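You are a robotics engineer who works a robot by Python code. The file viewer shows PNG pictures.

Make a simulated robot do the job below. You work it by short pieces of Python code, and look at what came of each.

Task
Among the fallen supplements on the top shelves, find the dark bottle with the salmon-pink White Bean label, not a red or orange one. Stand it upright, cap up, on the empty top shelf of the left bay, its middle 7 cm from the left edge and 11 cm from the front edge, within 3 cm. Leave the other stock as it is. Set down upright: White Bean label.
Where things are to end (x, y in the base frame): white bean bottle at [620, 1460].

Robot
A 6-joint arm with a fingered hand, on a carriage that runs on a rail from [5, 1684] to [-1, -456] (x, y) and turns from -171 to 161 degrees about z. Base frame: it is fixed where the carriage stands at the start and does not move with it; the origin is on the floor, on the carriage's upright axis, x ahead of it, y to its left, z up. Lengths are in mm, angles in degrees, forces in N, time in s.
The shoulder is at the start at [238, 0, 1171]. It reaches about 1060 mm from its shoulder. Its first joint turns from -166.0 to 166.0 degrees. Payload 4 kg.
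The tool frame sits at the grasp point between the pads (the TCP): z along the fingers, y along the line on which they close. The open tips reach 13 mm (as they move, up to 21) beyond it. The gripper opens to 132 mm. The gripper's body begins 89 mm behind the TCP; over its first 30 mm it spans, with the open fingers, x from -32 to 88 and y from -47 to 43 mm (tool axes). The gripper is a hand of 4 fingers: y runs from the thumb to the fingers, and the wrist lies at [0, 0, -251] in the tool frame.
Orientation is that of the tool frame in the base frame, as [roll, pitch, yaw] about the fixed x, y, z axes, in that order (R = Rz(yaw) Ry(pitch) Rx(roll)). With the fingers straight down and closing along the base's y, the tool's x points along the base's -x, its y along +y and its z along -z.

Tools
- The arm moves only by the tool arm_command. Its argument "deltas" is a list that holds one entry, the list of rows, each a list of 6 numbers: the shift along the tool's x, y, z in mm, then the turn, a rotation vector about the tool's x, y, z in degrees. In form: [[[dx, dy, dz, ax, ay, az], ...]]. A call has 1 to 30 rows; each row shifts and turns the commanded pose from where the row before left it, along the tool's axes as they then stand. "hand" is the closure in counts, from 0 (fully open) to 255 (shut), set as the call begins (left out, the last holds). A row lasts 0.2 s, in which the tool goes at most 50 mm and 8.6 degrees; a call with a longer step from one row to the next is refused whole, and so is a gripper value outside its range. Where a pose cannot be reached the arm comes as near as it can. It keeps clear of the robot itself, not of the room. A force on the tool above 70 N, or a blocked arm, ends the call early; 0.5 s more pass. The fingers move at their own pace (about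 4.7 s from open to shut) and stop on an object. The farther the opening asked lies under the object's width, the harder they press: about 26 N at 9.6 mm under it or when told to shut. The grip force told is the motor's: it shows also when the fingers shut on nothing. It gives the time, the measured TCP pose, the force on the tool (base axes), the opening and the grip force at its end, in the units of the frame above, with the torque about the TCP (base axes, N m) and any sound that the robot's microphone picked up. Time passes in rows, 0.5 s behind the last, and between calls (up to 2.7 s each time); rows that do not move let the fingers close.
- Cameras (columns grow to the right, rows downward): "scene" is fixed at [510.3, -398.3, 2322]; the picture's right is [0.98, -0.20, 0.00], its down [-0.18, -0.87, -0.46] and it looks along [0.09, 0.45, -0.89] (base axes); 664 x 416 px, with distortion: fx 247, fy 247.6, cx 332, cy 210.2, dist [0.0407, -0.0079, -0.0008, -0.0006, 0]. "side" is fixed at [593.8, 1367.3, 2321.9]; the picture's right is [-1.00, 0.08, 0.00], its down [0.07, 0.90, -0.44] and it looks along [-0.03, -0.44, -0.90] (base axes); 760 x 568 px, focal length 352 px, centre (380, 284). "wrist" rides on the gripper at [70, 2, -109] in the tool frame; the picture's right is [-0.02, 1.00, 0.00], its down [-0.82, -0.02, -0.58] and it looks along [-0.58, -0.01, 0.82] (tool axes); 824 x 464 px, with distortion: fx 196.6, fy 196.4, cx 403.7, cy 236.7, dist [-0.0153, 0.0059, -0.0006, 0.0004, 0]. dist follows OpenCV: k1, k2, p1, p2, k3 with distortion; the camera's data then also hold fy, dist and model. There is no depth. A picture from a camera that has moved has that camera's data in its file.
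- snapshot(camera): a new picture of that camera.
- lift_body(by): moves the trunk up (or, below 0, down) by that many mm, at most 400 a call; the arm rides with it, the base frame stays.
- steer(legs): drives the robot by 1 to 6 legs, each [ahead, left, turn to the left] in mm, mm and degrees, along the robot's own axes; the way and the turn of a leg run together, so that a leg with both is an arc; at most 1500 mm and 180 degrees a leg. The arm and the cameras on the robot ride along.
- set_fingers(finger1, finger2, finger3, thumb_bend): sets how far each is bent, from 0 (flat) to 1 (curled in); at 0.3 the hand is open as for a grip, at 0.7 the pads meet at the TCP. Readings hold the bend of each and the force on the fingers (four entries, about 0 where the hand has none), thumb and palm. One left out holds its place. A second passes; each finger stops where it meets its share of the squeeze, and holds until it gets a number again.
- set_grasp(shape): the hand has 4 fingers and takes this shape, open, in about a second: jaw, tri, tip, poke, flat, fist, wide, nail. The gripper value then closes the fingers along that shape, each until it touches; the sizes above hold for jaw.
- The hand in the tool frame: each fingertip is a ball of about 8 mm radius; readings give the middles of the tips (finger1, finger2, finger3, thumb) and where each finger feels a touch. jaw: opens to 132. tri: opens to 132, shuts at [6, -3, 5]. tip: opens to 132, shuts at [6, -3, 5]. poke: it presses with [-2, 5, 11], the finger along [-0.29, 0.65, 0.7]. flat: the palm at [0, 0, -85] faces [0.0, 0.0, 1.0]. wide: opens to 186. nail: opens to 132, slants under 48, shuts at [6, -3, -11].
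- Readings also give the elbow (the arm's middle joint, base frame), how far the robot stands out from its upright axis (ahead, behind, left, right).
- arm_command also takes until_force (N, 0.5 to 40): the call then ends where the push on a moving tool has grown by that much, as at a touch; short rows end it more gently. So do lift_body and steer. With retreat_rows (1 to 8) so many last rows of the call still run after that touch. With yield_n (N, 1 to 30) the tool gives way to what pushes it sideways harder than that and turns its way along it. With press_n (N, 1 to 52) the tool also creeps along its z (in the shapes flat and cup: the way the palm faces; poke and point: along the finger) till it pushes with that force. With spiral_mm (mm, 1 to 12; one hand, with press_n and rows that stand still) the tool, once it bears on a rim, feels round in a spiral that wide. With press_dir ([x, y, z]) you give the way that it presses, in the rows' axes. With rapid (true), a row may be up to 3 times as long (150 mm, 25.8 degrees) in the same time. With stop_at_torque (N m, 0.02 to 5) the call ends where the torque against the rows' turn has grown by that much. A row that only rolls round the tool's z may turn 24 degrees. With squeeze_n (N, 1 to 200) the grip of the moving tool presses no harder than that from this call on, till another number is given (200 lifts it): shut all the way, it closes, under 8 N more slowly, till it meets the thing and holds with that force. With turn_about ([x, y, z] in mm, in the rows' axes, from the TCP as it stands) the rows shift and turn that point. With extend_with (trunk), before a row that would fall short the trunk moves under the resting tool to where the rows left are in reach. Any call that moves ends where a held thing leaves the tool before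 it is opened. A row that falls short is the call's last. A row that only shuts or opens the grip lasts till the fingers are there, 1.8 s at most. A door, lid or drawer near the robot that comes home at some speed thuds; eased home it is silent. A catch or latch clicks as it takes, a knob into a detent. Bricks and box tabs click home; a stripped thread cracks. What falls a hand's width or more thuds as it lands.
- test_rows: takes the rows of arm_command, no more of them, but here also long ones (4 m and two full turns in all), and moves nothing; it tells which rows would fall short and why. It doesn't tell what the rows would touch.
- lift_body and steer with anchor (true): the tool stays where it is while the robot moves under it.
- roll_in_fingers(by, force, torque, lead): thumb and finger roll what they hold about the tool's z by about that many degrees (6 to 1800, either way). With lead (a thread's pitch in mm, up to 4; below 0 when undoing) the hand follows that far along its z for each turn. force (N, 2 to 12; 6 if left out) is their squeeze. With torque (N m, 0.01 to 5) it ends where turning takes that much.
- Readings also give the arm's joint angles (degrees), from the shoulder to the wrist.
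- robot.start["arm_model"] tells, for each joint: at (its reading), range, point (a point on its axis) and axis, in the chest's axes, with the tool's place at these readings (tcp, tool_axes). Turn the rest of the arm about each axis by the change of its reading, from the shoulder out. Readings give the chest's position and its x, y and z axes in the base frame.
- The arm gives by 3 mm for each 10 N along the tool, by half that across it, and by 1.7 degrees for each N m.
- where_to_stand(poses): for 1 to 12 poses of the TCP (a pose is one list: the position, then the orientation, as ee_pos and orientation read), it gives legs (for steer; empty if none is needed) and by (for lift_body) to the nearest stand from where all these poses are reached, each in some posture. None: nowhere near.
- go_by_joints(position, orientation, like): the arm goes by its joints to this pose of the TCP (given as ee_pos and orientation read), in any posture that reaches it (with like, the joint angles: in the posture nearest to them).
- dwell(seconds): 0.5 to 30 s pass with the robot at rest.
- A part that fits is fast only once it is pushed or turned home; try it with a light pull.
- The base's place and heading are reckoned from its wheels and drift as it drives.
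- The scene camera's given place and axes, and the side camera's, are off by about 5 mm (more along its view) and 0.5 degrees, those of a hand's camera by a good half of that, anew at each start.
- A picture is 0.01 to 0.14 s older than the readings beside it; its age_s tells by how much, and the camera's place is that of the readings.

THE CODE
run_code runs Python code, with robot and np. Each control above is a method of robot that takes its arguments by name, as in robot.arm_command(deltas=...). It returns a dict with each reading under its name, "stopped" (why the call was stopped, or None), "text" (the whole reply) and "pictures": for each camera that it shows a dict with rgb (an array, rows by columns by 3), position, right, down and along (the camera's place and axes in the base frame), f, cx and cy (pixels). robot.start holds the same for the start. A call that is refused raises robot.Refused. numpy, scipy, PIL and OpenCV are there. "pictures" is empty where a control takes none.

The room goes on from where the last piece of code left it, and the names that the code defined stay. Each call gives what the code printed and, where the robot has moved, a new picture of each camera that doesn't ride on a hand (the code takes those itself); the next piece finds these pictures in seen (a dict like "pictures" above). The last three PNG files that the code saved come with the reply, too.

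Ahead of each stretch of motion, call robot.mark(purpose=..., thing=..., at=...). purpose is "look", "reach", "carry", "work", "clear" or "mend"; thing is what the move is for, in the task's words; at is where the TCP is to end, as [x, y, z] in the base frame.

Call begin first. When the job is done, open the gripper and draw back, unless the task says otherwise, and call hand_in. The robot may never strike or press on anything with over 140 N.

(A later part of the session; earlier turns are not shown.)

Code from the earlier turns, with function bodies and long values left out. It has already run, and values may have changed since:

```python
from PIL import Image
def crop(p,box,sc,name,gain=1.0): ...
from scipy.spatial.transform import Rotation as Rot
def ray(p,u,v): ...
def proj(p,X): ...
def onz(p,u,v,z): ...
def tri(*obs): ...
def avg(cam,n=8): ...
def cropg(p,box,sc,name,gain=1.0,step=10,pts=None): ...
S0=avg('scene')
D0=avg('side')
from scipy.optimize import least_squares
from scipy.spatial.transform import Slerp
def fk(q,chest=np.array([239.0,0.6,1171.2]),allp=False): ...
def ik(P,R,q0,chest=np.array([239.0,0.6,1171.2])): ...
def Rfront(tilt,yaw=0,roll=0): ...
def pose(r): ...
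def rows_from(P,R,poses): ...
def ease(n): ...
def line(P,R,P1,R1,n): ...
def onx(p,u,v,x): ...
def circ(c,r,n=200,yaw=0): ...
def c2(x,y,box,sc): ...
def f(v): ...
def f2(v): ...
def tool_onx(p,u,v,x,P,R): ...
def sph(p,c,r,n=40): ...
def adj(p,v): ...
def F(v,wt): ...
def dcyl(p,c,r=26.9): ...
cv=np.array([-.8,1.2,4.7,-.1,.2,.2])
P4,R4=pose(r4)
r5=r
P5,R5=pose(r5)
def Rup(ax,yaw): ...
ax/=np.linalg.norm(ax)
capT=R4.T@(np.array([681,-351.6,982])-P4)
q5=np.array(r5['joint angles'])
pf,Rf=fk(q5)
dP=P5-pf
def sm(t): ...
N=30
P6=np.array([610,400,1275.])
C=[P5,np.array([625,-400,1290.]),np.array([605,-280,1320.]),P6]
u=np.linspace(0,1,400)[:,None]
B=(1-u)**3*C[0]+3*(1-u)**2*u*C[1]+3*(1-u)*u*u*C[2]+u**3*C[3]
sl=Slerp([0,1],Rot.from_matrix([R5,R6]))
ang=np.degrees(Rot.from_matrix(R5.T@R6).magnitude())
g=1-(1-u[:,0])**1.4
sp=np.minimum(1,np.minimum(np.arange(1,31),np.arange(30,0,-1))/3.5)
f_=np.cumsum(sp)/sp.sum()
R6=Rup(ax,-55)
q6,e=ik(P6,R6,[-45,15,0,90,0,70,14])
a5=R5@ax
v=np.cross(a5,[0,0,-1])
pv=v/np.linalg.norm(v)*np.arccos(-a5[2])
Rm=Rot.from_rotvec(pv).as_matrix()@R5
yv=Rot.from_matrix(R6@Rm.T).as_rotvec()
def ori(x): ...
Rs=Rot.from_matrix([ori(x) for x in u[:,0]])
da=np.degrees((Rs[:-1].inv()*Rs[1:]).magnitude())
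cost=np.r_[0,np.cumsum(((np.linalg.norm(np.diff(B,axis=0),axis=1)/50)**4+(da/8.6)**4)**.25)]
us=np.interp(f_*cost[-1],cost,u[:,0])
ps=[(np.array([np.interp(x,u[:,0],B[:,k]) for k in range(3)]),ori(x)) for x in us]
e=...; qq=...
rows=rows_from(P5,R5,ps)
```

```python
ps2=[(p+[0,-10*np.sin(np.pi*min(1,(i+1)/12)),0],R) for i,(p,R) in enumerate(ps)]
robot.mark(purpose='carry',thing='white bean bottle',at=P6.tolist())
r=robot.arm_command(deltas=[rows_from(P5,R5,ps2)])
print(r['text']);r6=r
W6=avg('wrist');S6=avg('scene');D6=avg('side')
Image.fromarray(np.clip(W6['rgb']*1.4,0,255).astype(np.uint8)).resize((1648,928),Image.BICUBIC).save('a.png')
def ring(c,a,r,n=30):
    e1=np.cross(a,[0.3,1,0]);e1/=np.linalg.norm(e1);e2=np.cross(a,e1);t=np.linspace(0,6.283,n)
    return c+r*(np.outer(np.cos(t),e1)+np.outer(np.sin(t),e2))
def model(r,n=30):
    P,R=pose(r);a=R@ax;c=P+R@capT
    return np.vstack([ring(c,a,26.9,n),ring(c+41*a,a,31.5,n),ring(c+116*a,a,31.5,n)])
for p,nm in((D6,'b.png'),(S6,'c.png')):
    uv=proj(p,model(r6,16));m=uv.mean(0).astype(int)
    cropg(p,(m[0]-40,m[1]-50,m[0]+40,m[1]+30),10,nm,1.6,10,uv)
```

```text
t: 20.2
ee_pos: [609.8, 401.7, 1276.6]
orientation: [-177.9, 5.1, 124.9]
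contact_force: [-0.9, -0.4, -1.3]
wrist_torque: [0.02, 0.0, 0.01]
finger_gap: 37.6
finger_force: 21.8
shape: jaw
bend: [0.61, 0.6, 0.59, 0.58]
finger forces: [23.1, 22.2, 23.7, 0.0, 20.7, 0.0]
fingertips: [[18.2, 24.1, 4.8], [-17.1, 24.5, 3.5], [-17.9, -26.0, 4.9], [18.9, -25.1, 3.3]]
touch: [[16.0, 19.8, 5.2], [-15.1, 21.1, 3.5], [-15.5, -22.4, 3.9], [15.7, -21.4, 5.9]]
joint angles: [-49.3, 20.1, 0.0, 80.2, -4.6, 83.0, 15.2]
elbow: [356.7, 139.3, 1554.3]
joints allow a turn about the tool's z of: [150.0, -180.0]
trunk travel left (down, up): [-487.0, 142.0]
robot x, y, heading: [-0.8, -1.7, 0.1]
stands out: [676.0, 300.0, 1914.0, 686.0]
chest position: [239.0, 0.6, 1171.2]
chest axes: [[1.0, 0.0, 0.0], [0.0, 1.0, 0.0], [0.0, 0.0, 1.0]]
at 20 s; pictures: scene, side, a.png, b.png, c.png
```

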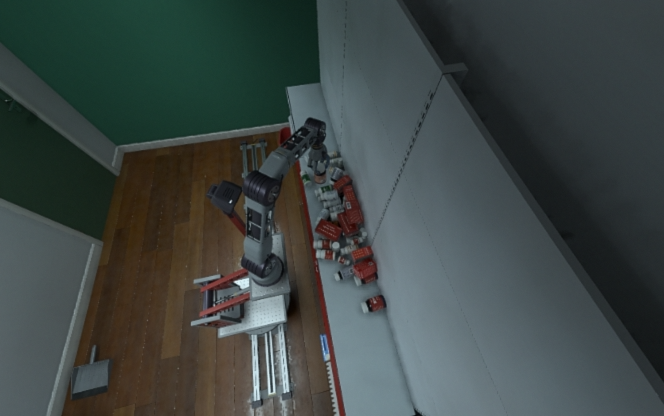

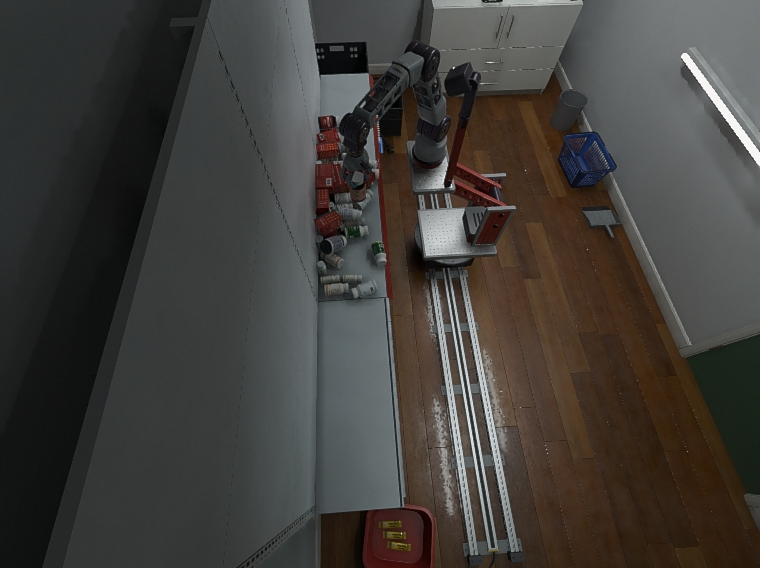

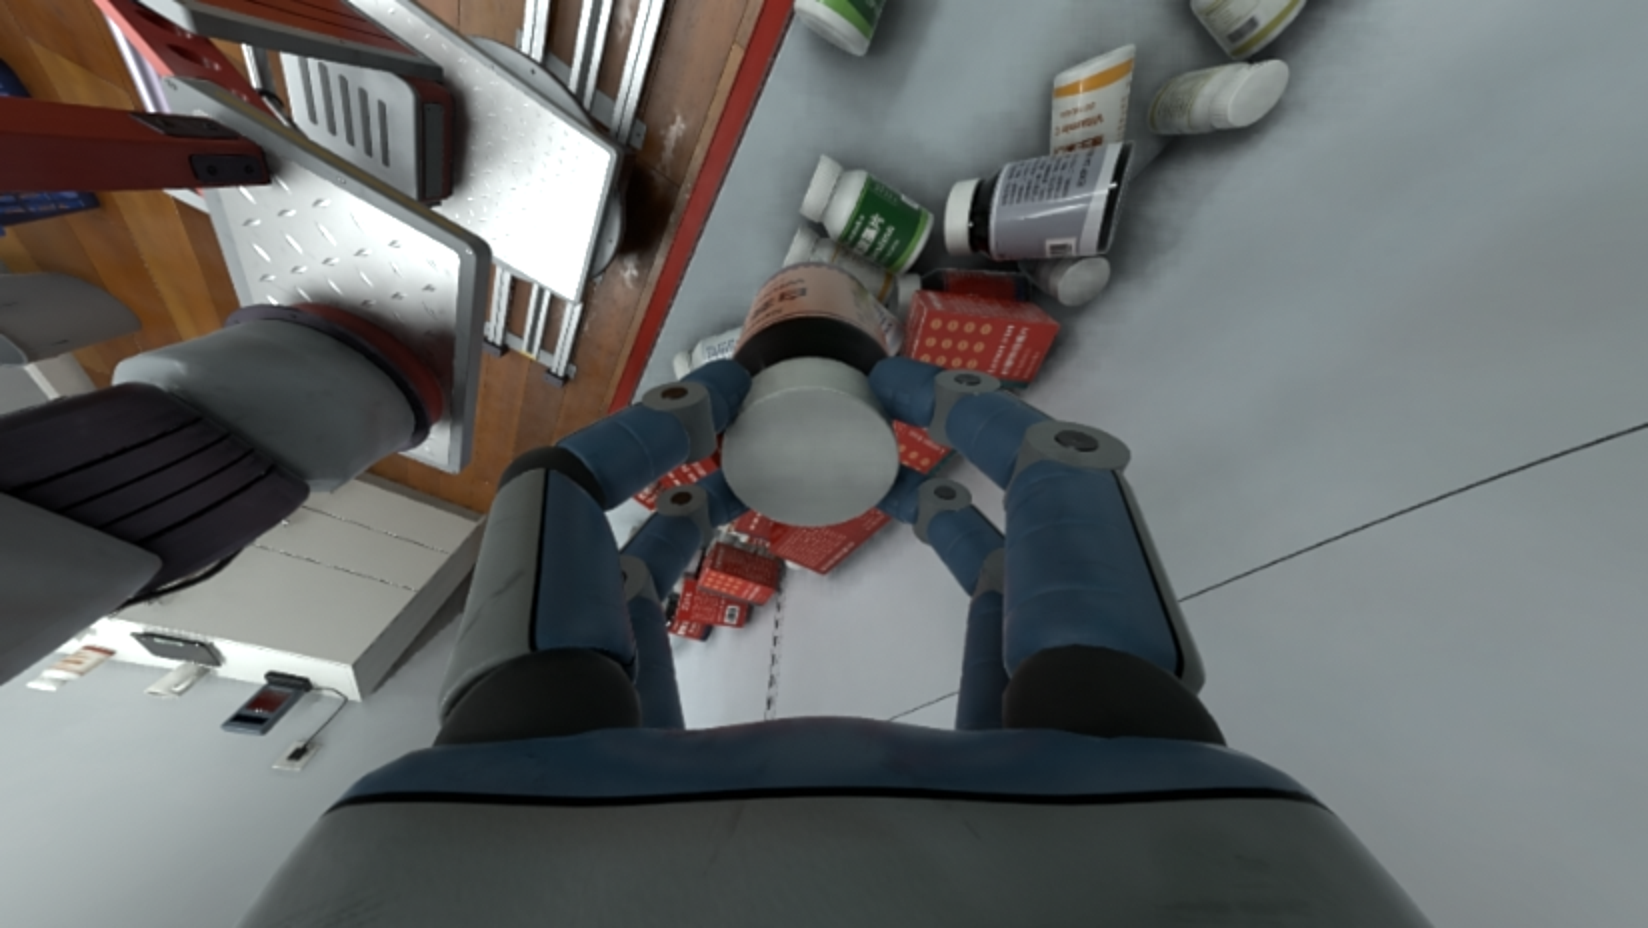

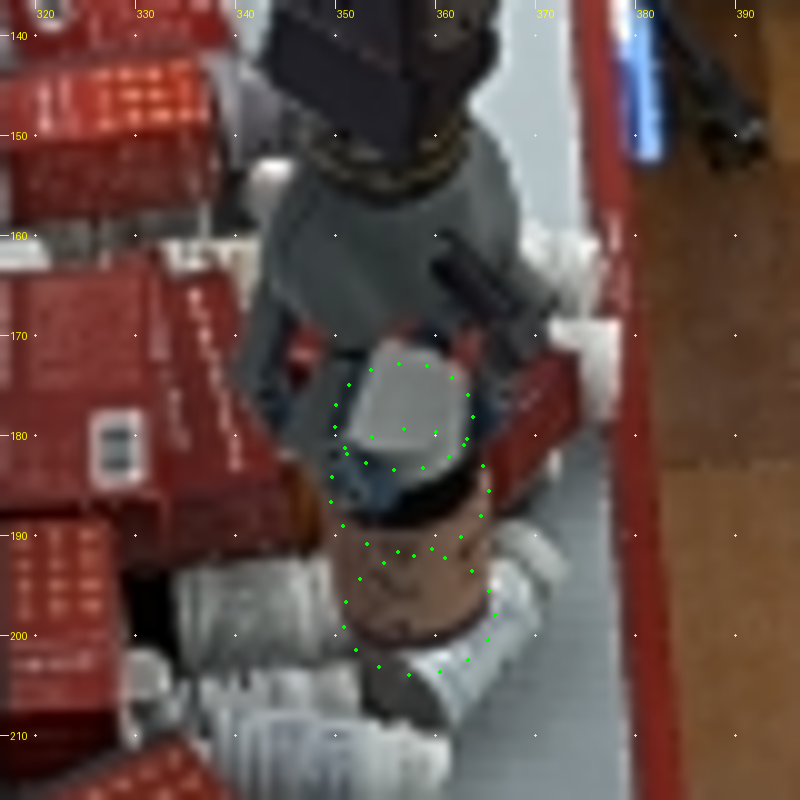

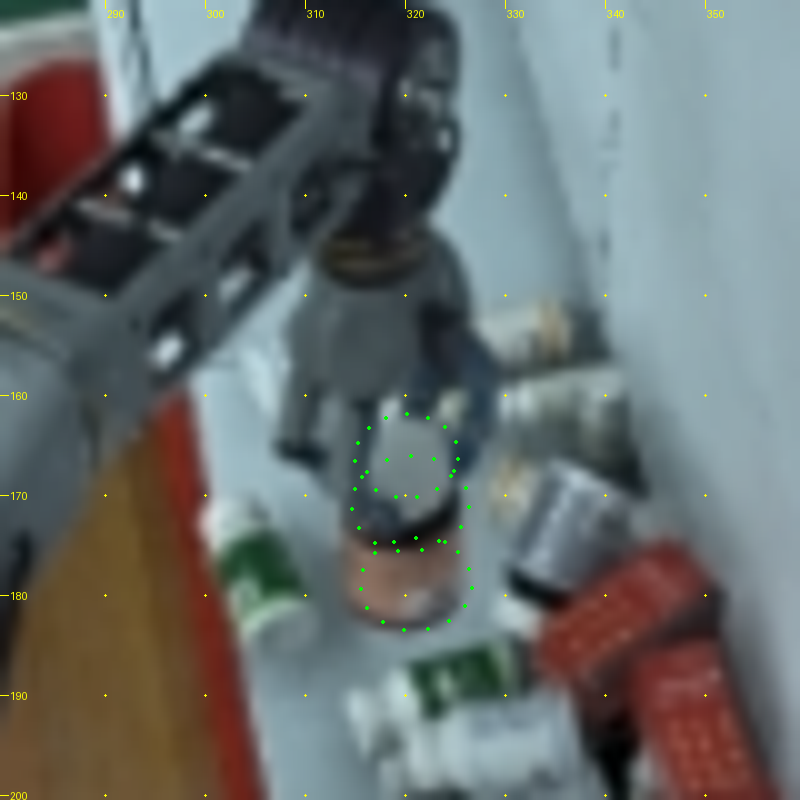

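```python
robot.mark(purpose='carry',thing='white bean bottle',at=[612,1458,1276])
r=robot.steer(legs=[[0,1057,0]])
print(r['text']);r7=r
W7=avg('wrist');S7=avg('scene');D7=avg('side')
Image.fromarray(np.clip(W7['rgb']*1.4,0,255).astype(np.uint8)).resize((1648,928),Image.BICUBIC).save('a.png')
cropg(W7,(320,110,490,280),6,'b.png',1.8,10,proj(adj(W7,cv),model(r7,60)))
uv=proj(S7,model(r7,16));m=uv.mean(0).astype(int)
cropg(S7,(m[0]-40,m[1]-40,m[0]+40,m[1]+40),10,'c.png',1.6,10,uv)
```

```text
t: 26.3
ee_pos: [610.6, 1467.5, 1277.7]
orientation: [-177.8, 5.4, 125.3]
contact_force: [-1.3, 0.1, -0.9]
wrist_torque: [0.02, 0.01, 0.01]
finger_gap: 37.6
finger_force: 21.8
shape: jaw
bend: [0.61, 0.6, 0.59, 0.58]
finger forces: [23.1, 23.2, 24.5, 0.1, 23.3, 0.1]
fingertips: [[18.2, 24.1, 4.8], [-17.1, 24.5, 3.5], [-17.9, -26.0, 4.9], [18.9, -26.4, 4.3]]
touch: [[15.9, 19.6, 5.3], [-15.4, 22.3, 3.7], [-16.2, -21.9, 3.7], [15.8, -23.0, 4.5]]
joint angles: [-49.2, 20.1, 0.0, 80.3, -4.5, 82.9, 15.1]
elbow: [358.4, 1206.1, 1554.2]
trunk travel left (down, up): [-487.0, 142.0]
robot x, y, heading: [2.3, 1064.2, 0.3]
stands out: [677.0, 300.0, 853.0, 1750.0]
chest position: [241.5, 1064.8, 1171.9]
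chest axes: [[1.0, 0.007, 0.0], [-0.007, 1.0, 0.0], [0.0, 0.0, 1.0]]
at 26 s; pictures: scene, side, a.png, b.png, c.png
```

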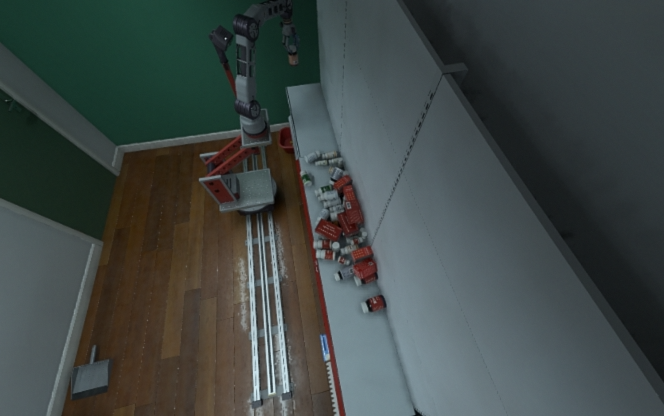

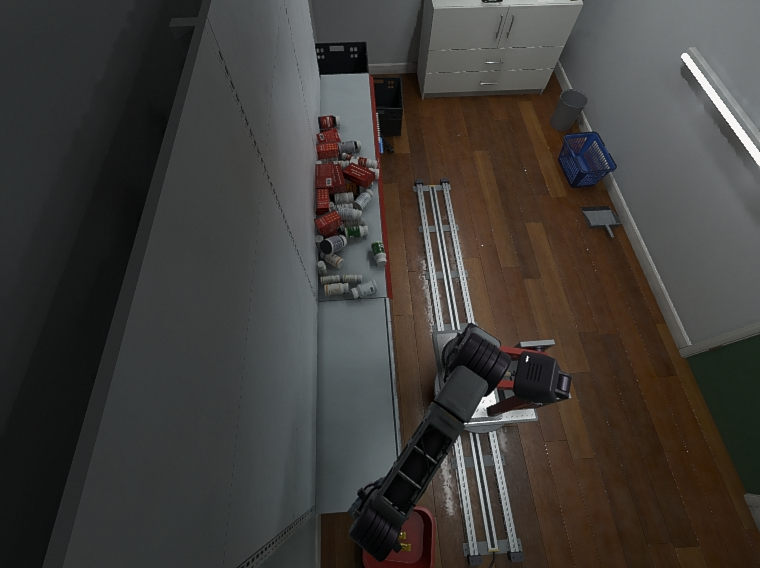

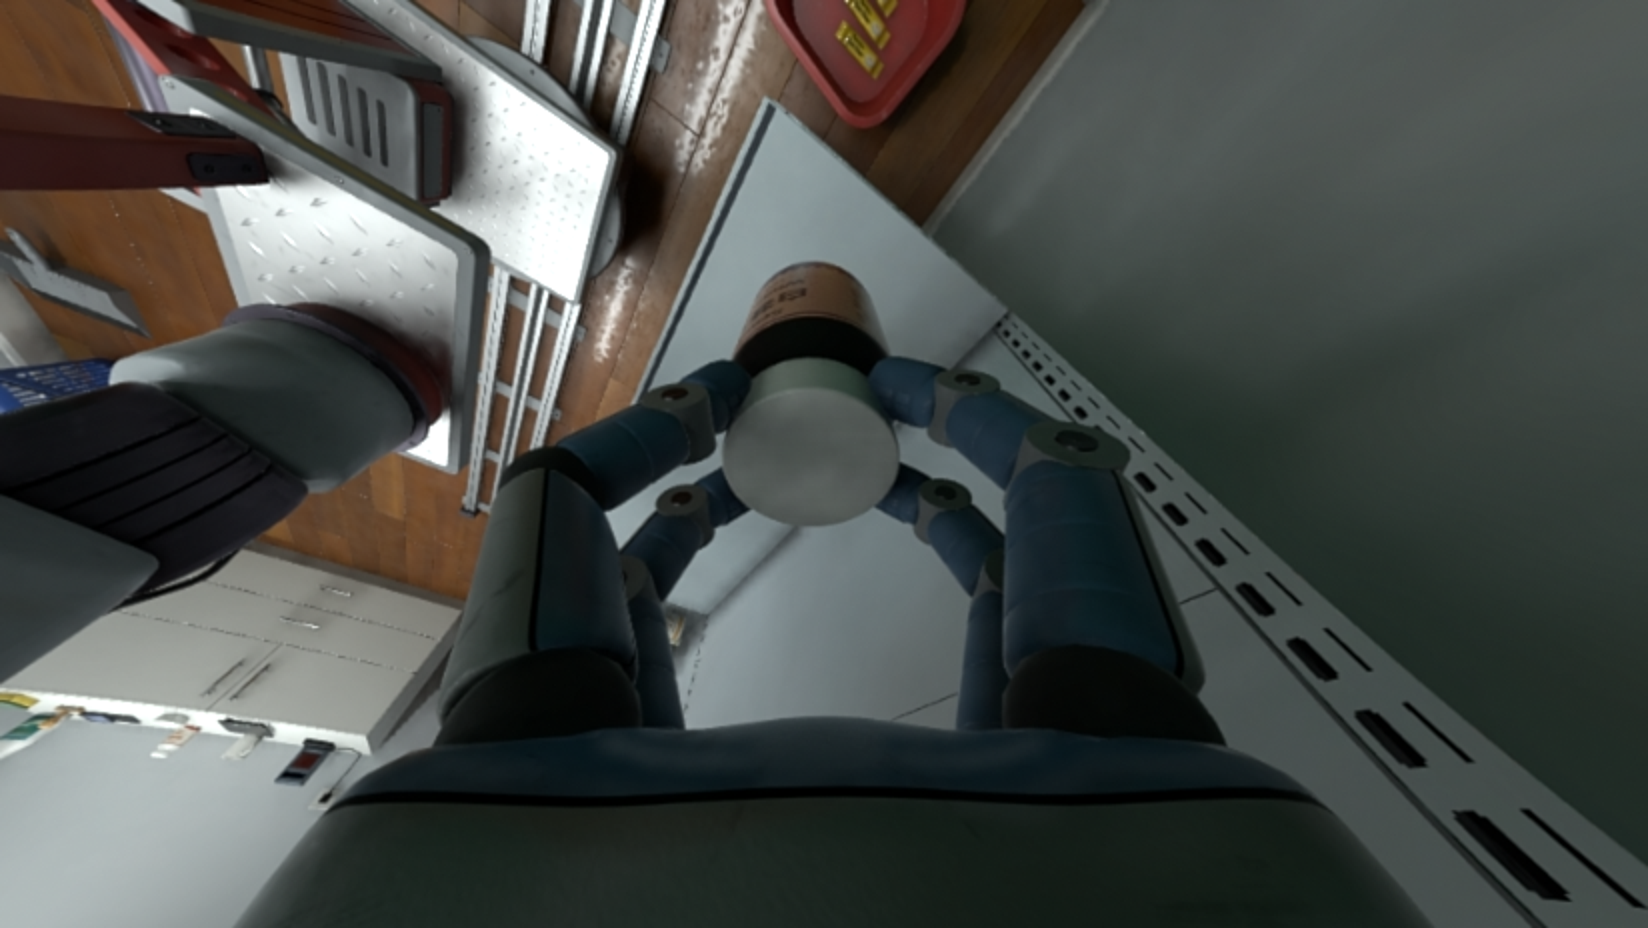

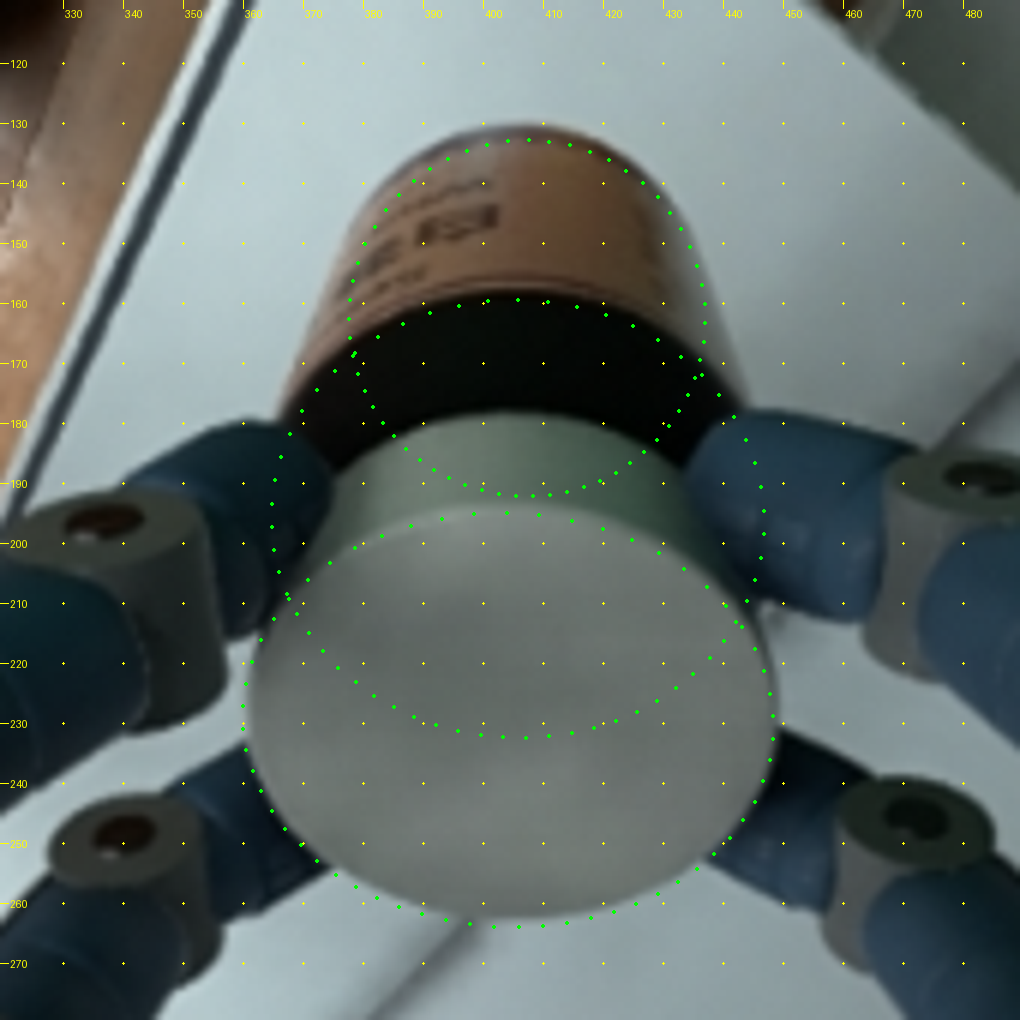

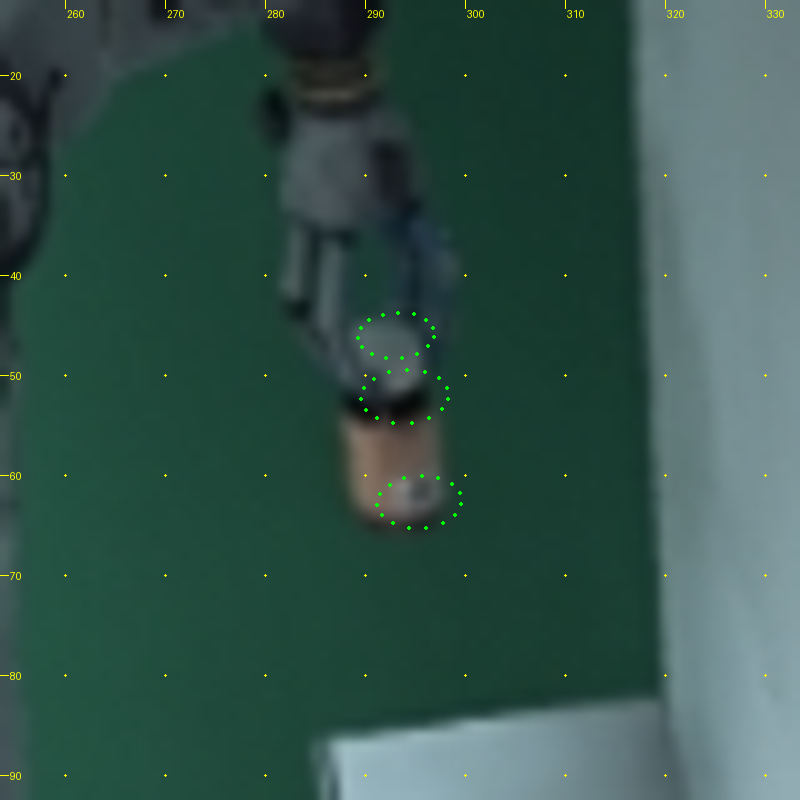

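```python
a7=adj(W7,cv)
for z in (945,950,955):
    print(z,[onz(a7,x/2-.5,y/2-.5,z) for x,y in [(766,97),(777,106),(1006,310),(634,398),(646,398),(795,530),(706,614)]])
b7=(320,110)
facep=[c2(x,y,b7,6) for x,y in [(247,720),(779,725),(515,919),(510,504),(330,868),(700,866),(320,570),(700,570)]]
labp=[c2(x,y,b7,6) for x,y in [(515,289),(400,311),(310,375),(630,313),(710,375)]]
botp=[c2(x,y,b7,6) for x,y in [(520,124),(430,148),(370,205),(610,148),(670,205)]]
def F2(v):
    c=v[:3];a=np.array([v[3],v[4],1]);a/=np.linalg.norm(a);P,R=pose(r7);e=[]
    for L,h,rr in((facep,0,26.9),(labp,v[5],v[7]),(botp,v[6],v[7])):
        for u_,w in L:
            o,d=ray(a7,u_,w);o=R.T@(o-P);d=R.T@d;cc=c+h*a
            e.append((np.linalg.norm(o+d*((cc-o)@a)/(d@a)-cc)-rr)/.5)
    return e+[(v[5]-41)/1.5,(v[6]-115)/2,(v[7]-31.7)/.5]
o=least_squares(F2,[-1.5,0,-5,.09,.04,41,115,31.5]);print(np.round(o.x,3).tolist(),o.cost)
```

```text
945 [array([ 516.8, 1528.8,  945. ]), array([ 526.8, 1529.2,  945. ]), array([ 807.9, 1527.2,  945. ]), array([ 514. , 1197.7,  945. ]), array([ 526.7, 1206.4,  945. ]), array([ 812.6, 1105.7,  945. ]), array([802. , 770.4, 945. ])]
950 [array([ 517.4, 1528.9,  950. ]), array([ 527.3, 1529.2,  950. ]), array([ 805.1, 1527.3,  950. ]), array([ 514.7, 1201.6,  950. ]), array([ 527.2, 1210.2,  950. ]), array([ 809.8, 1110.7,  950. ]), array([799.3, 779.2, 950. ])]
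955 [array([ 518.1, 1528.9,  955. ]), array([ 527.8, 1529.2,  955. ]), array([ 802.4, 1527.4,  955. ]), array([ 515.3, 1205.5,  955. ]), array([ 527.7, 1214. ,  955. ]), array([ 806.9, 1115.6,  955. ]), array([796.6, 788.1, 955. ])]
[-0.522, 0.19, -5.634, 0.101, 0.025, 40.731, 115.16, 31.682] 2.1508726307818233
at 26 s; pictures: none, as the robot has not moved
```

```python
ax=np.array([.1,.025,1]);ax/=np.linalg.norm(ax);capT=np.array([-.5,.2,-5.6])
R8=Rup(ax,-55);off=R8@(capT+ax*119)
P8=np.array([622,1459.5,950+16])-off;print(P8)
robot.mark(purpose='carry',thing='white bean bottle',at=(P8-[0,0,16]).tolist())
r=robot.arm_command(deltas=[rows_from(*pose(r7),line(*pose(r7),P8,R8,9))]);r8=r
print(r['ee_pos'],r['contact_force'],r['stopped'])
if r['stopped'] is None:
    P,R=pose(r);d=R.T@np.array([0,0,-2.0])
    r=robot.arm_command(deltas=[[[*map(float,d),0,0,0]]*15],until_force=2.5)
print(r['text']);r9=r
W9=avg('wrist');S9=avg('scene')
Image.fromarray(np.clip(W9['rgb']*1.4,0,255).astype(np.uint8)).resize((1648,928),Image.BICUBIC).save('a.png')
uv=proj(S9,model(r9,16));m=uv.mean(0).astype(int)
cropg(S9,(m[0]-40,m[1]-40,m[0]+40,m[1]+40),10,'c.png',1.6,10)
print('base',pose(r)[0]+pose(r)[1]@(capT+ax*119))
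```

```text
[ 621.8 1459.3 1079.4]
[621.3, 1461.7, 1078.6] [0.2, -0.7, -0.4] None
t: 31.8
ee_pos: [621.8, 1460.6, 1056.0]
orientation: [-178.6, 5.1, 125.2]
contact_force: [-0.3, -0.4, 1.3]
wrist_torque: [0.02, -0.01, 0.04]
finger_gap: 38.1
finger_force: 22.1
shape: jaw
bend: [0.61, 0.6, 0.59, 0.58]
finger forces: [23.3, 23.1, 24.4, 0.1, 24.1, 0.0]
fingertips: [[18.2, 24.1, 4.8], [-17.6, 25.4, 4.8], [-17.9, -26.0, 4.9], [19.8, -24.6, 3.9]]
touch: [[16.5, 20.6, 4.8], [-14.8, 22.1, 4.6], [-15.3, -22.1, 4.6], [15.8, -21.9, 3.8]]
joint angles: [-48.0, 29.9, 0.0, 100.2, -6.0, 52.6, 17.0]
elbow: [403.5, 1243.5, 1517.2]
joints allow a turn about the tool's z of: [150.0, -190.0]
trunk travel left (down, up): [-487.0, 142.0]
robot x, y, heading: [2.3, 1064.2, 0.3]
stands out: [687.0, 300.0, 853.0, 1750.0]
chest position: [241.5, 1064.8, 1171.9]
chest axes: [[1.0, 0.007, 0.0], [-0.007, 1.0, 0.0], [0.0, 0.0, 1.0]]
stopped in row 13: the force on the tool changed by as much as was asked; the commanded pose now lies on the row's line, as far along as the tool got
base [ 621.4 1461.9  942.6]
at 32 s; pictures: scene, side, a.png, c.png
```

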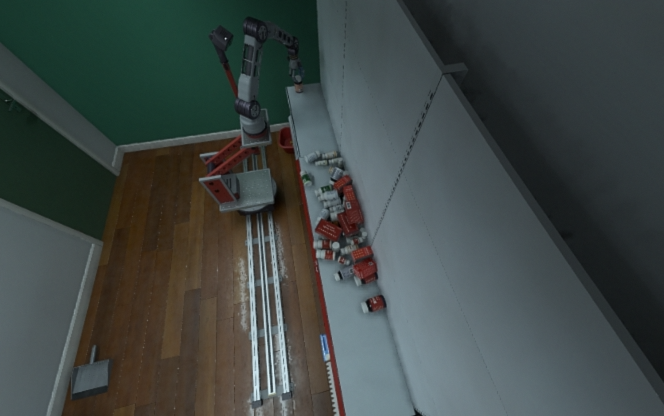

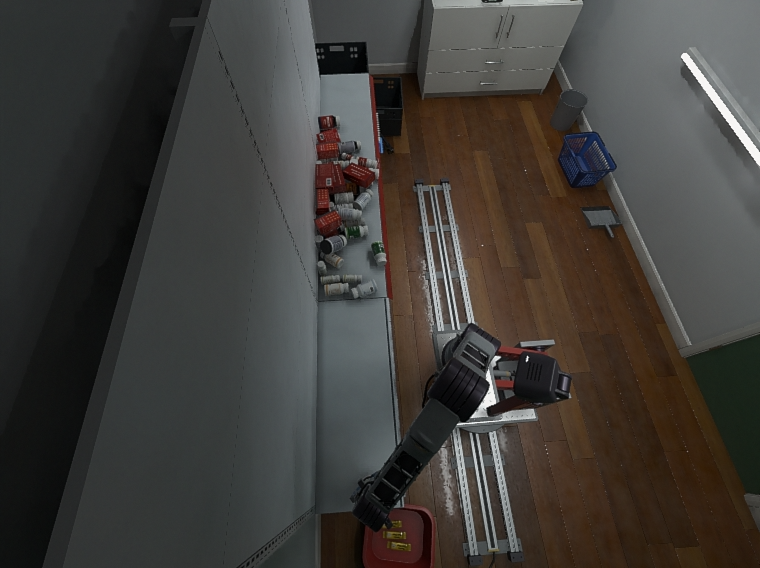

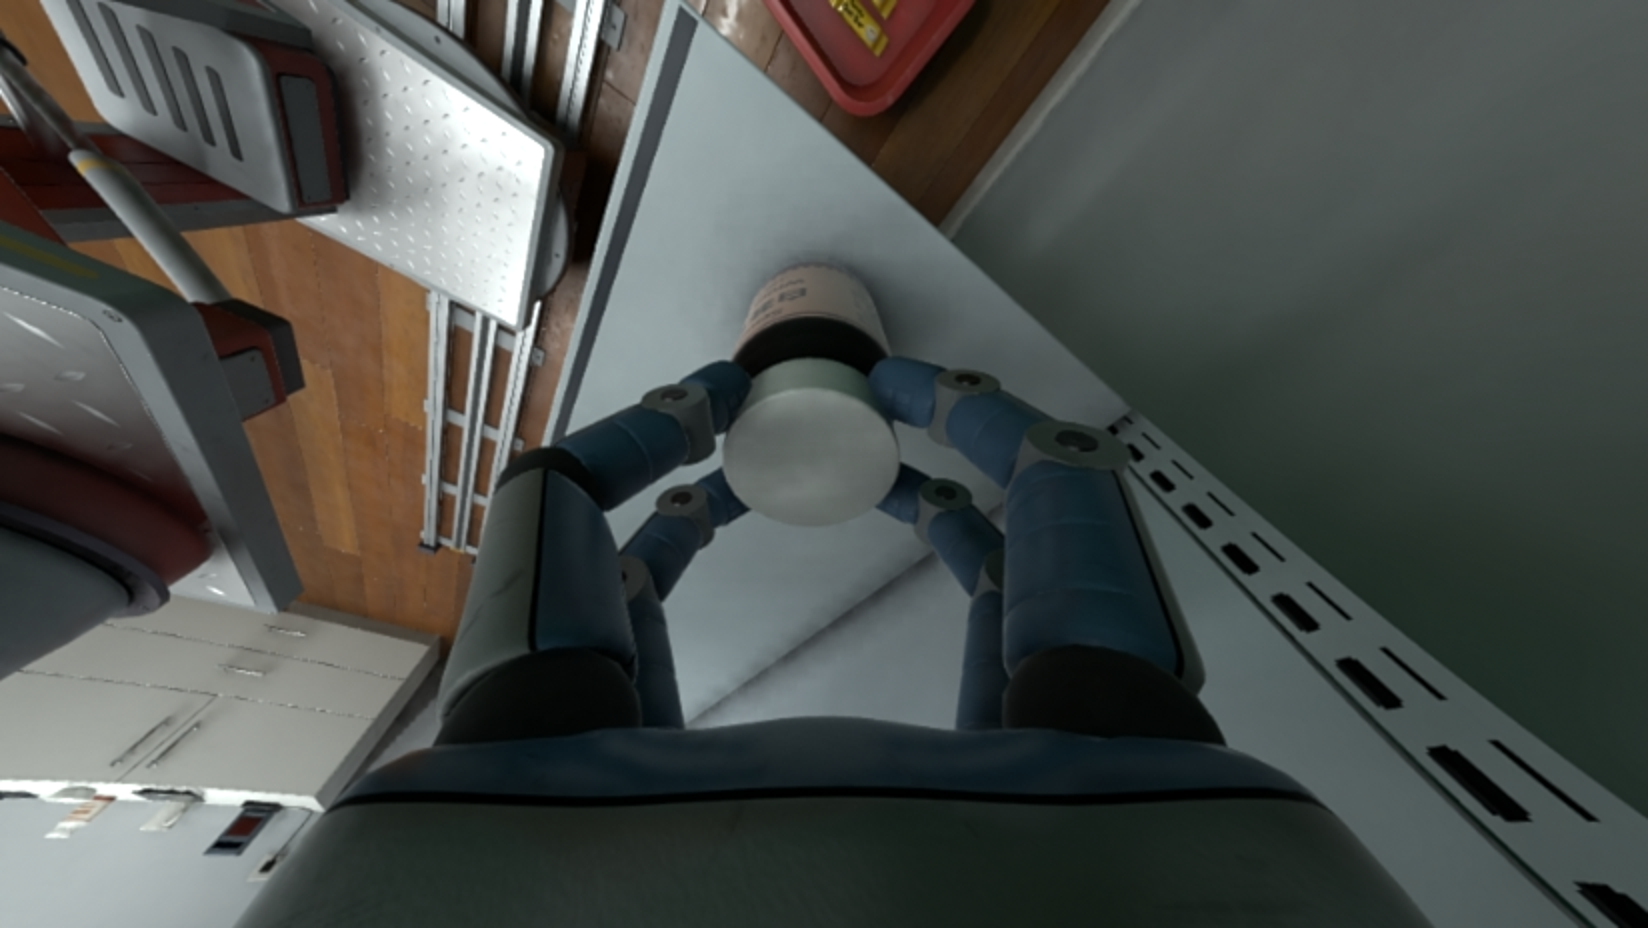

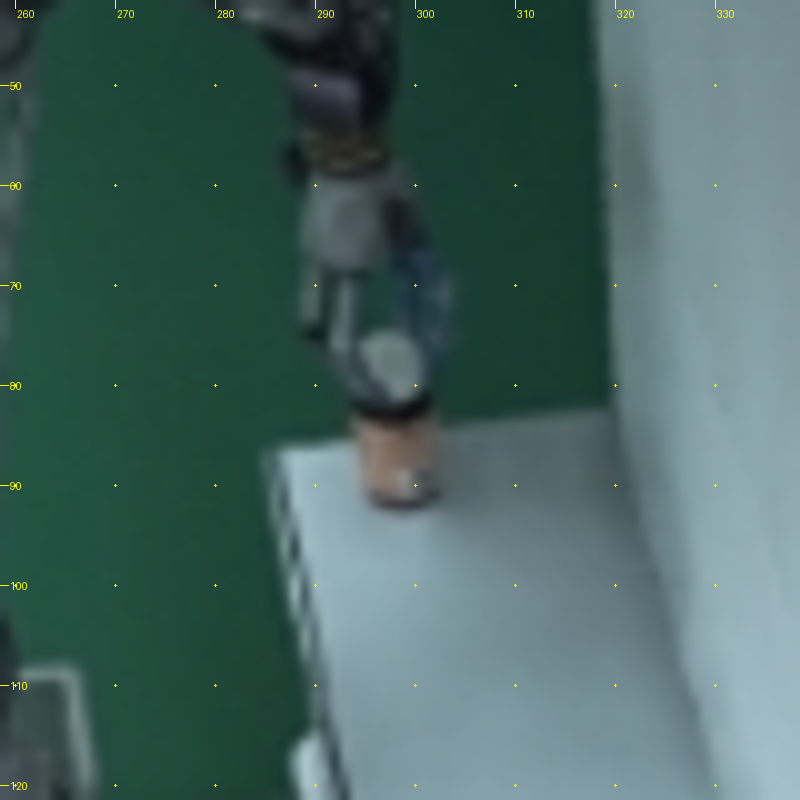

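```python
a9=adj(W9,cv);P,R=pose(r9);mid=P+R@(capT+ax*58)
cb=tri((a7,502.5,154.5),(a9,564.5,203.5));print('back corner',cb)
z=946
le=[onz(a9,x/2-.5,y/2-.5,z) for x,y in [(780,88),(950,240)]];fe=[onz(a9,x/2-.5,y/2-.5,z) for x,y in [(634,118),(580,312)]]
dl=np.mean([p[1] for p in le])-mid[1];df=mid[0]-np.mean([p[0] for p in fe]);print(mid,dl,df)
if abs(dl-70)<12 and abs(df-110)<12:
    Pe=P+[-70,-40,150]
    robot.mark(purpose='clear',thing='white bean bottle',at=Pe.tolist())
    ps=[(P,R)]*6+[(P+np.array([-70*t**2.5,-40*t**2.5,150*t]),R) for t in ease(9)]
    r=robot.arm_command(deltas=[rows_from(P,R,ps[:6])],hand=70)
    print(r['finger_gap'],r['finger forces'])
    if r['finger_gap']>55:
        r=robot.arm_command(deltas=[rows_from(P,R,ps[6:])],hand=0)
    print(r['text']);r10=r
    W10=avg('wrist');S10=avg('scene');D10=avg('side')
    Image.fromarray(np.clip(W10['rgb']*1.4,0,255).astype(np.uint8)).resize((1648,928),Image.BICUBIC).save('a.png')
    cropg(S10,(258,40,338,120),10,'c.png',1.6,10)
    im=np.hstack([S0['rgb'][140:340,290:400],S10['rgb'][140:340,290:400],D0['rgb'][100:300,305:395],D10['rgb'][100:300,305:395]])
    Image.fromarray(np.clip(im*1.7,0,255).astype(np.uint8)).resize((1600,800),Image.BICUBIC).save('b.png')
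```

```text
back corner (array([ 802.9, 1527.9,  953.9]), [0.5, 0.5])
[ 621.7 1461.3 1003.6] 68.54367146324694 105.73022981820691
92.9 [0.0, 0.1, 0.1, 0.1, 0.0, 0.0]
t: 37.2
ee_pos: [550.0, 1420.4, 1208.1]
orientation: [-178.7, 5.1, 125.3]
contact_force: [-0.3, 0.2, 0.1]
wrist_torque: [0.01, -0.02, -0.02]
finger_gap: 132.2
finger_force: 0.1
shape: jaw
bend: [0.3, 0.3, 0.3, 0.3]
finger forces: [0.0, 0.0, 0.0, 0.0, 0.0, 0.0]
fingertips: [[18.8, 73.6, 5.1], [-18.6, 73.9, 4.9], [-17.7, -74.1, 6.3], [17.9, -74.4, 5.9]]
joint angles: [-51.1, 11.5, 0.0, 103.2, -5.0, 68.1, 18.3]
elbow: [316.8, 1161.2, 1579.5]
joints allow a turn about the tool's z of: [150.0, -190.0]
trunk travel left (down, up): [-487.0, 142.0]
robot x, y, heading: [2.3, 1064.2, 0.3]
stands out: [633.0, 300.0, 853.0, 1750.0]
chest position: [241.5, 1064.8, 1171.9]
chest axes: [[1.0, 0.007, 0.0], [-0.007, 1.0, 0.0], [0.0, 0.0, 1.0]]
at 37 s; pictures: scene, side, a.png, c.png, b.png
```

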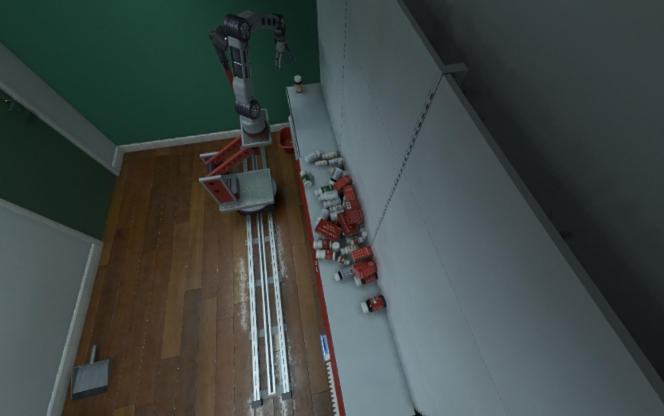

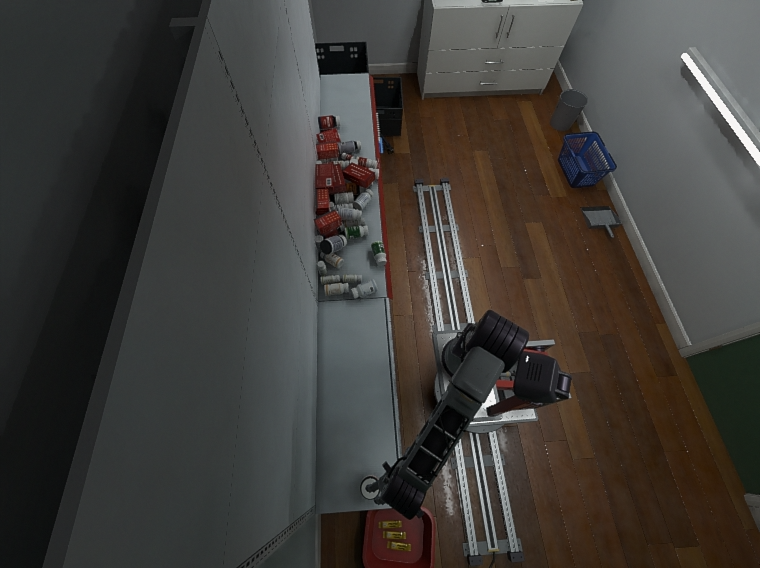

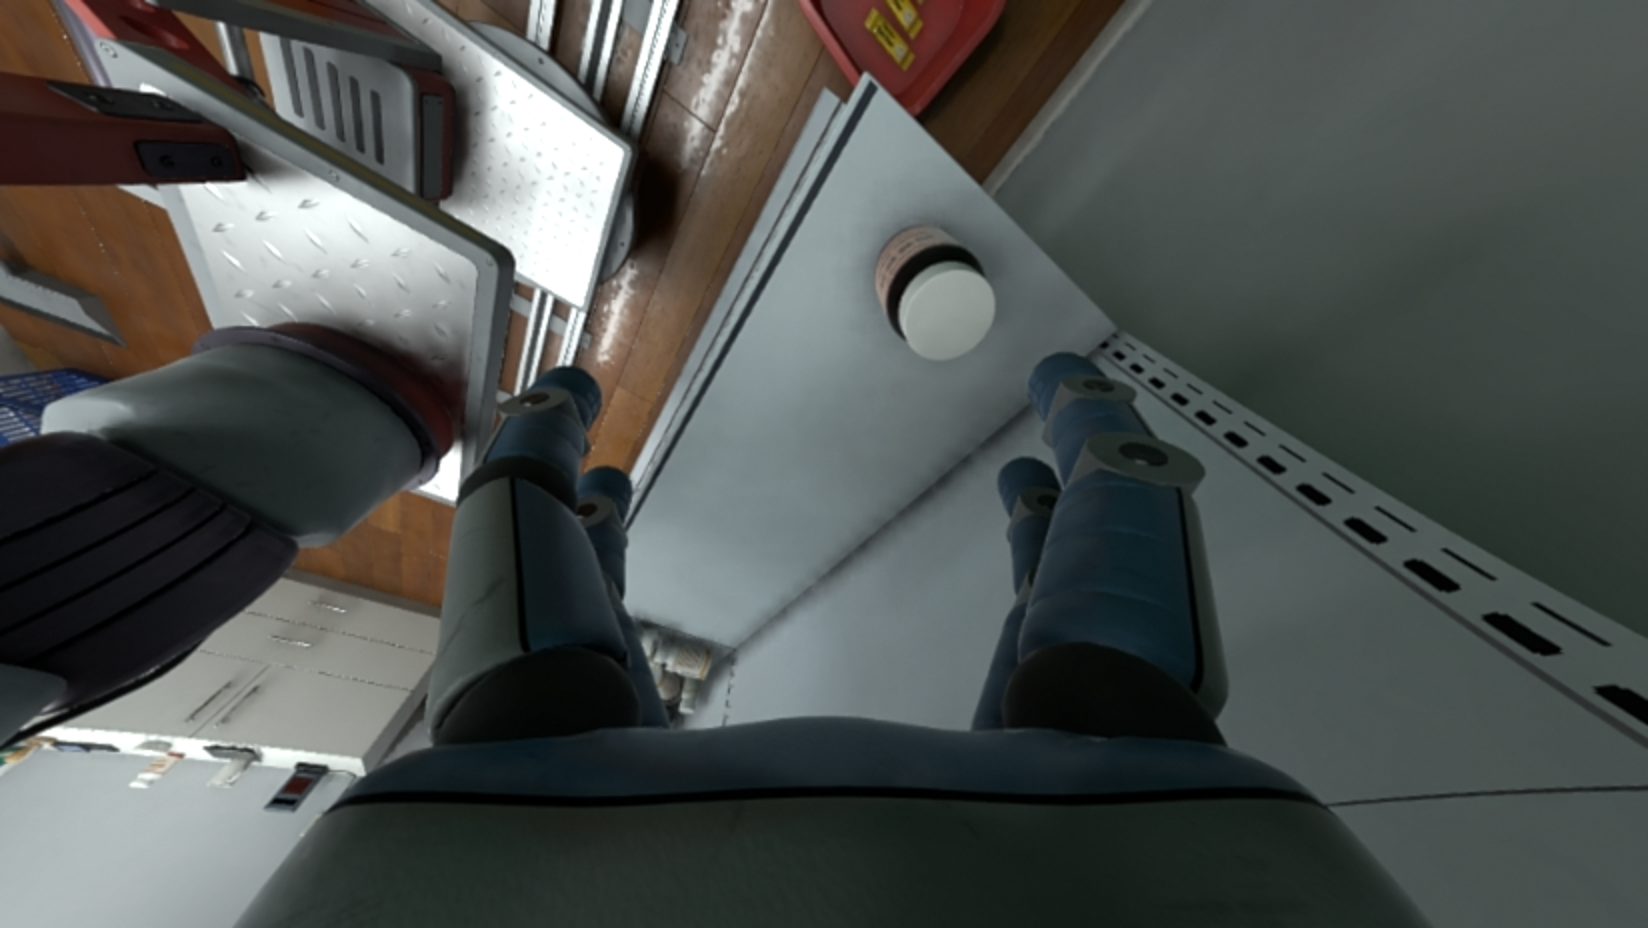

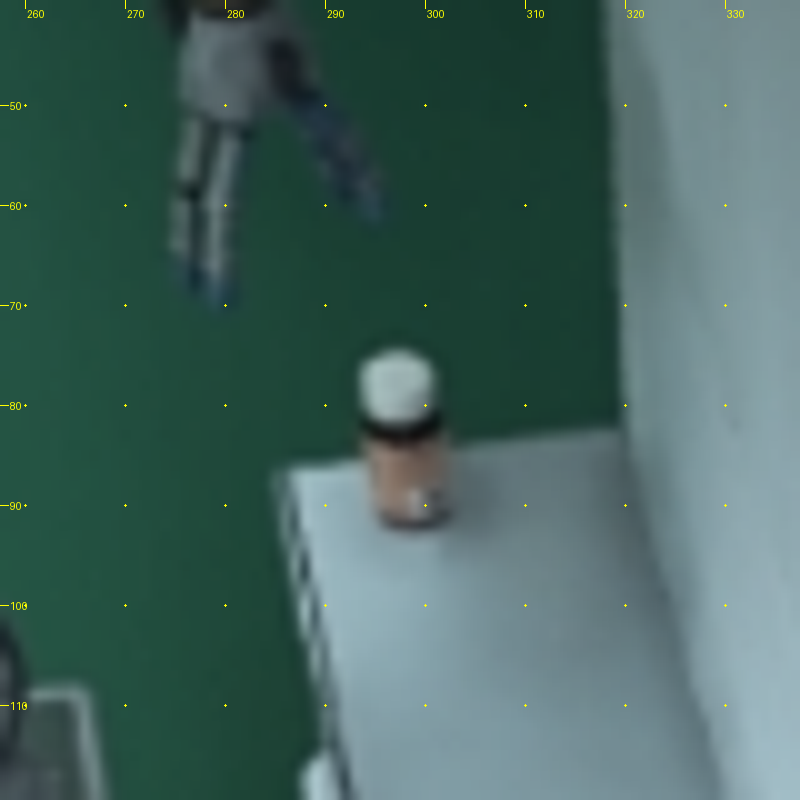

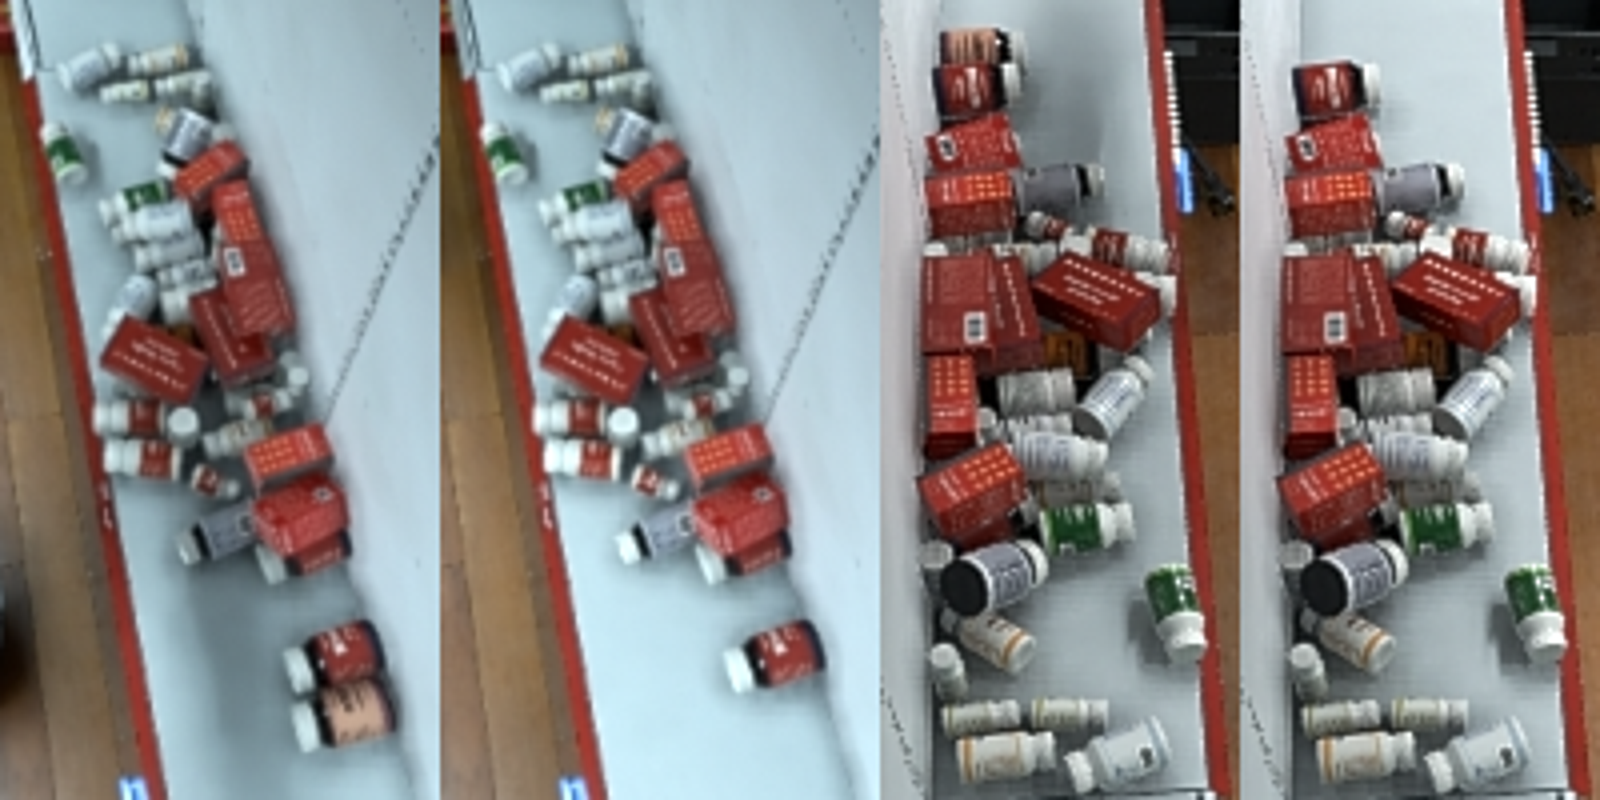

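```python
a10=adj(W10,cv)
c=onz(a10,946/2-.5,311/2-.5,1063);k=onz(a10,865/2-.5,72/2-.5,947)
print(c,k,'from left',k[1]-c[1],'from front',c[0]-k[0])
```

```text
[ 617.6 1460.1 1063. ] [ 515.5 1526.3  947. ] from left 66.24192856696914 from front 102.09622265460473
at 37 s; pictures: none, as the robot has not moved
```

Request:
hand_in()

```text
Handed in.
```

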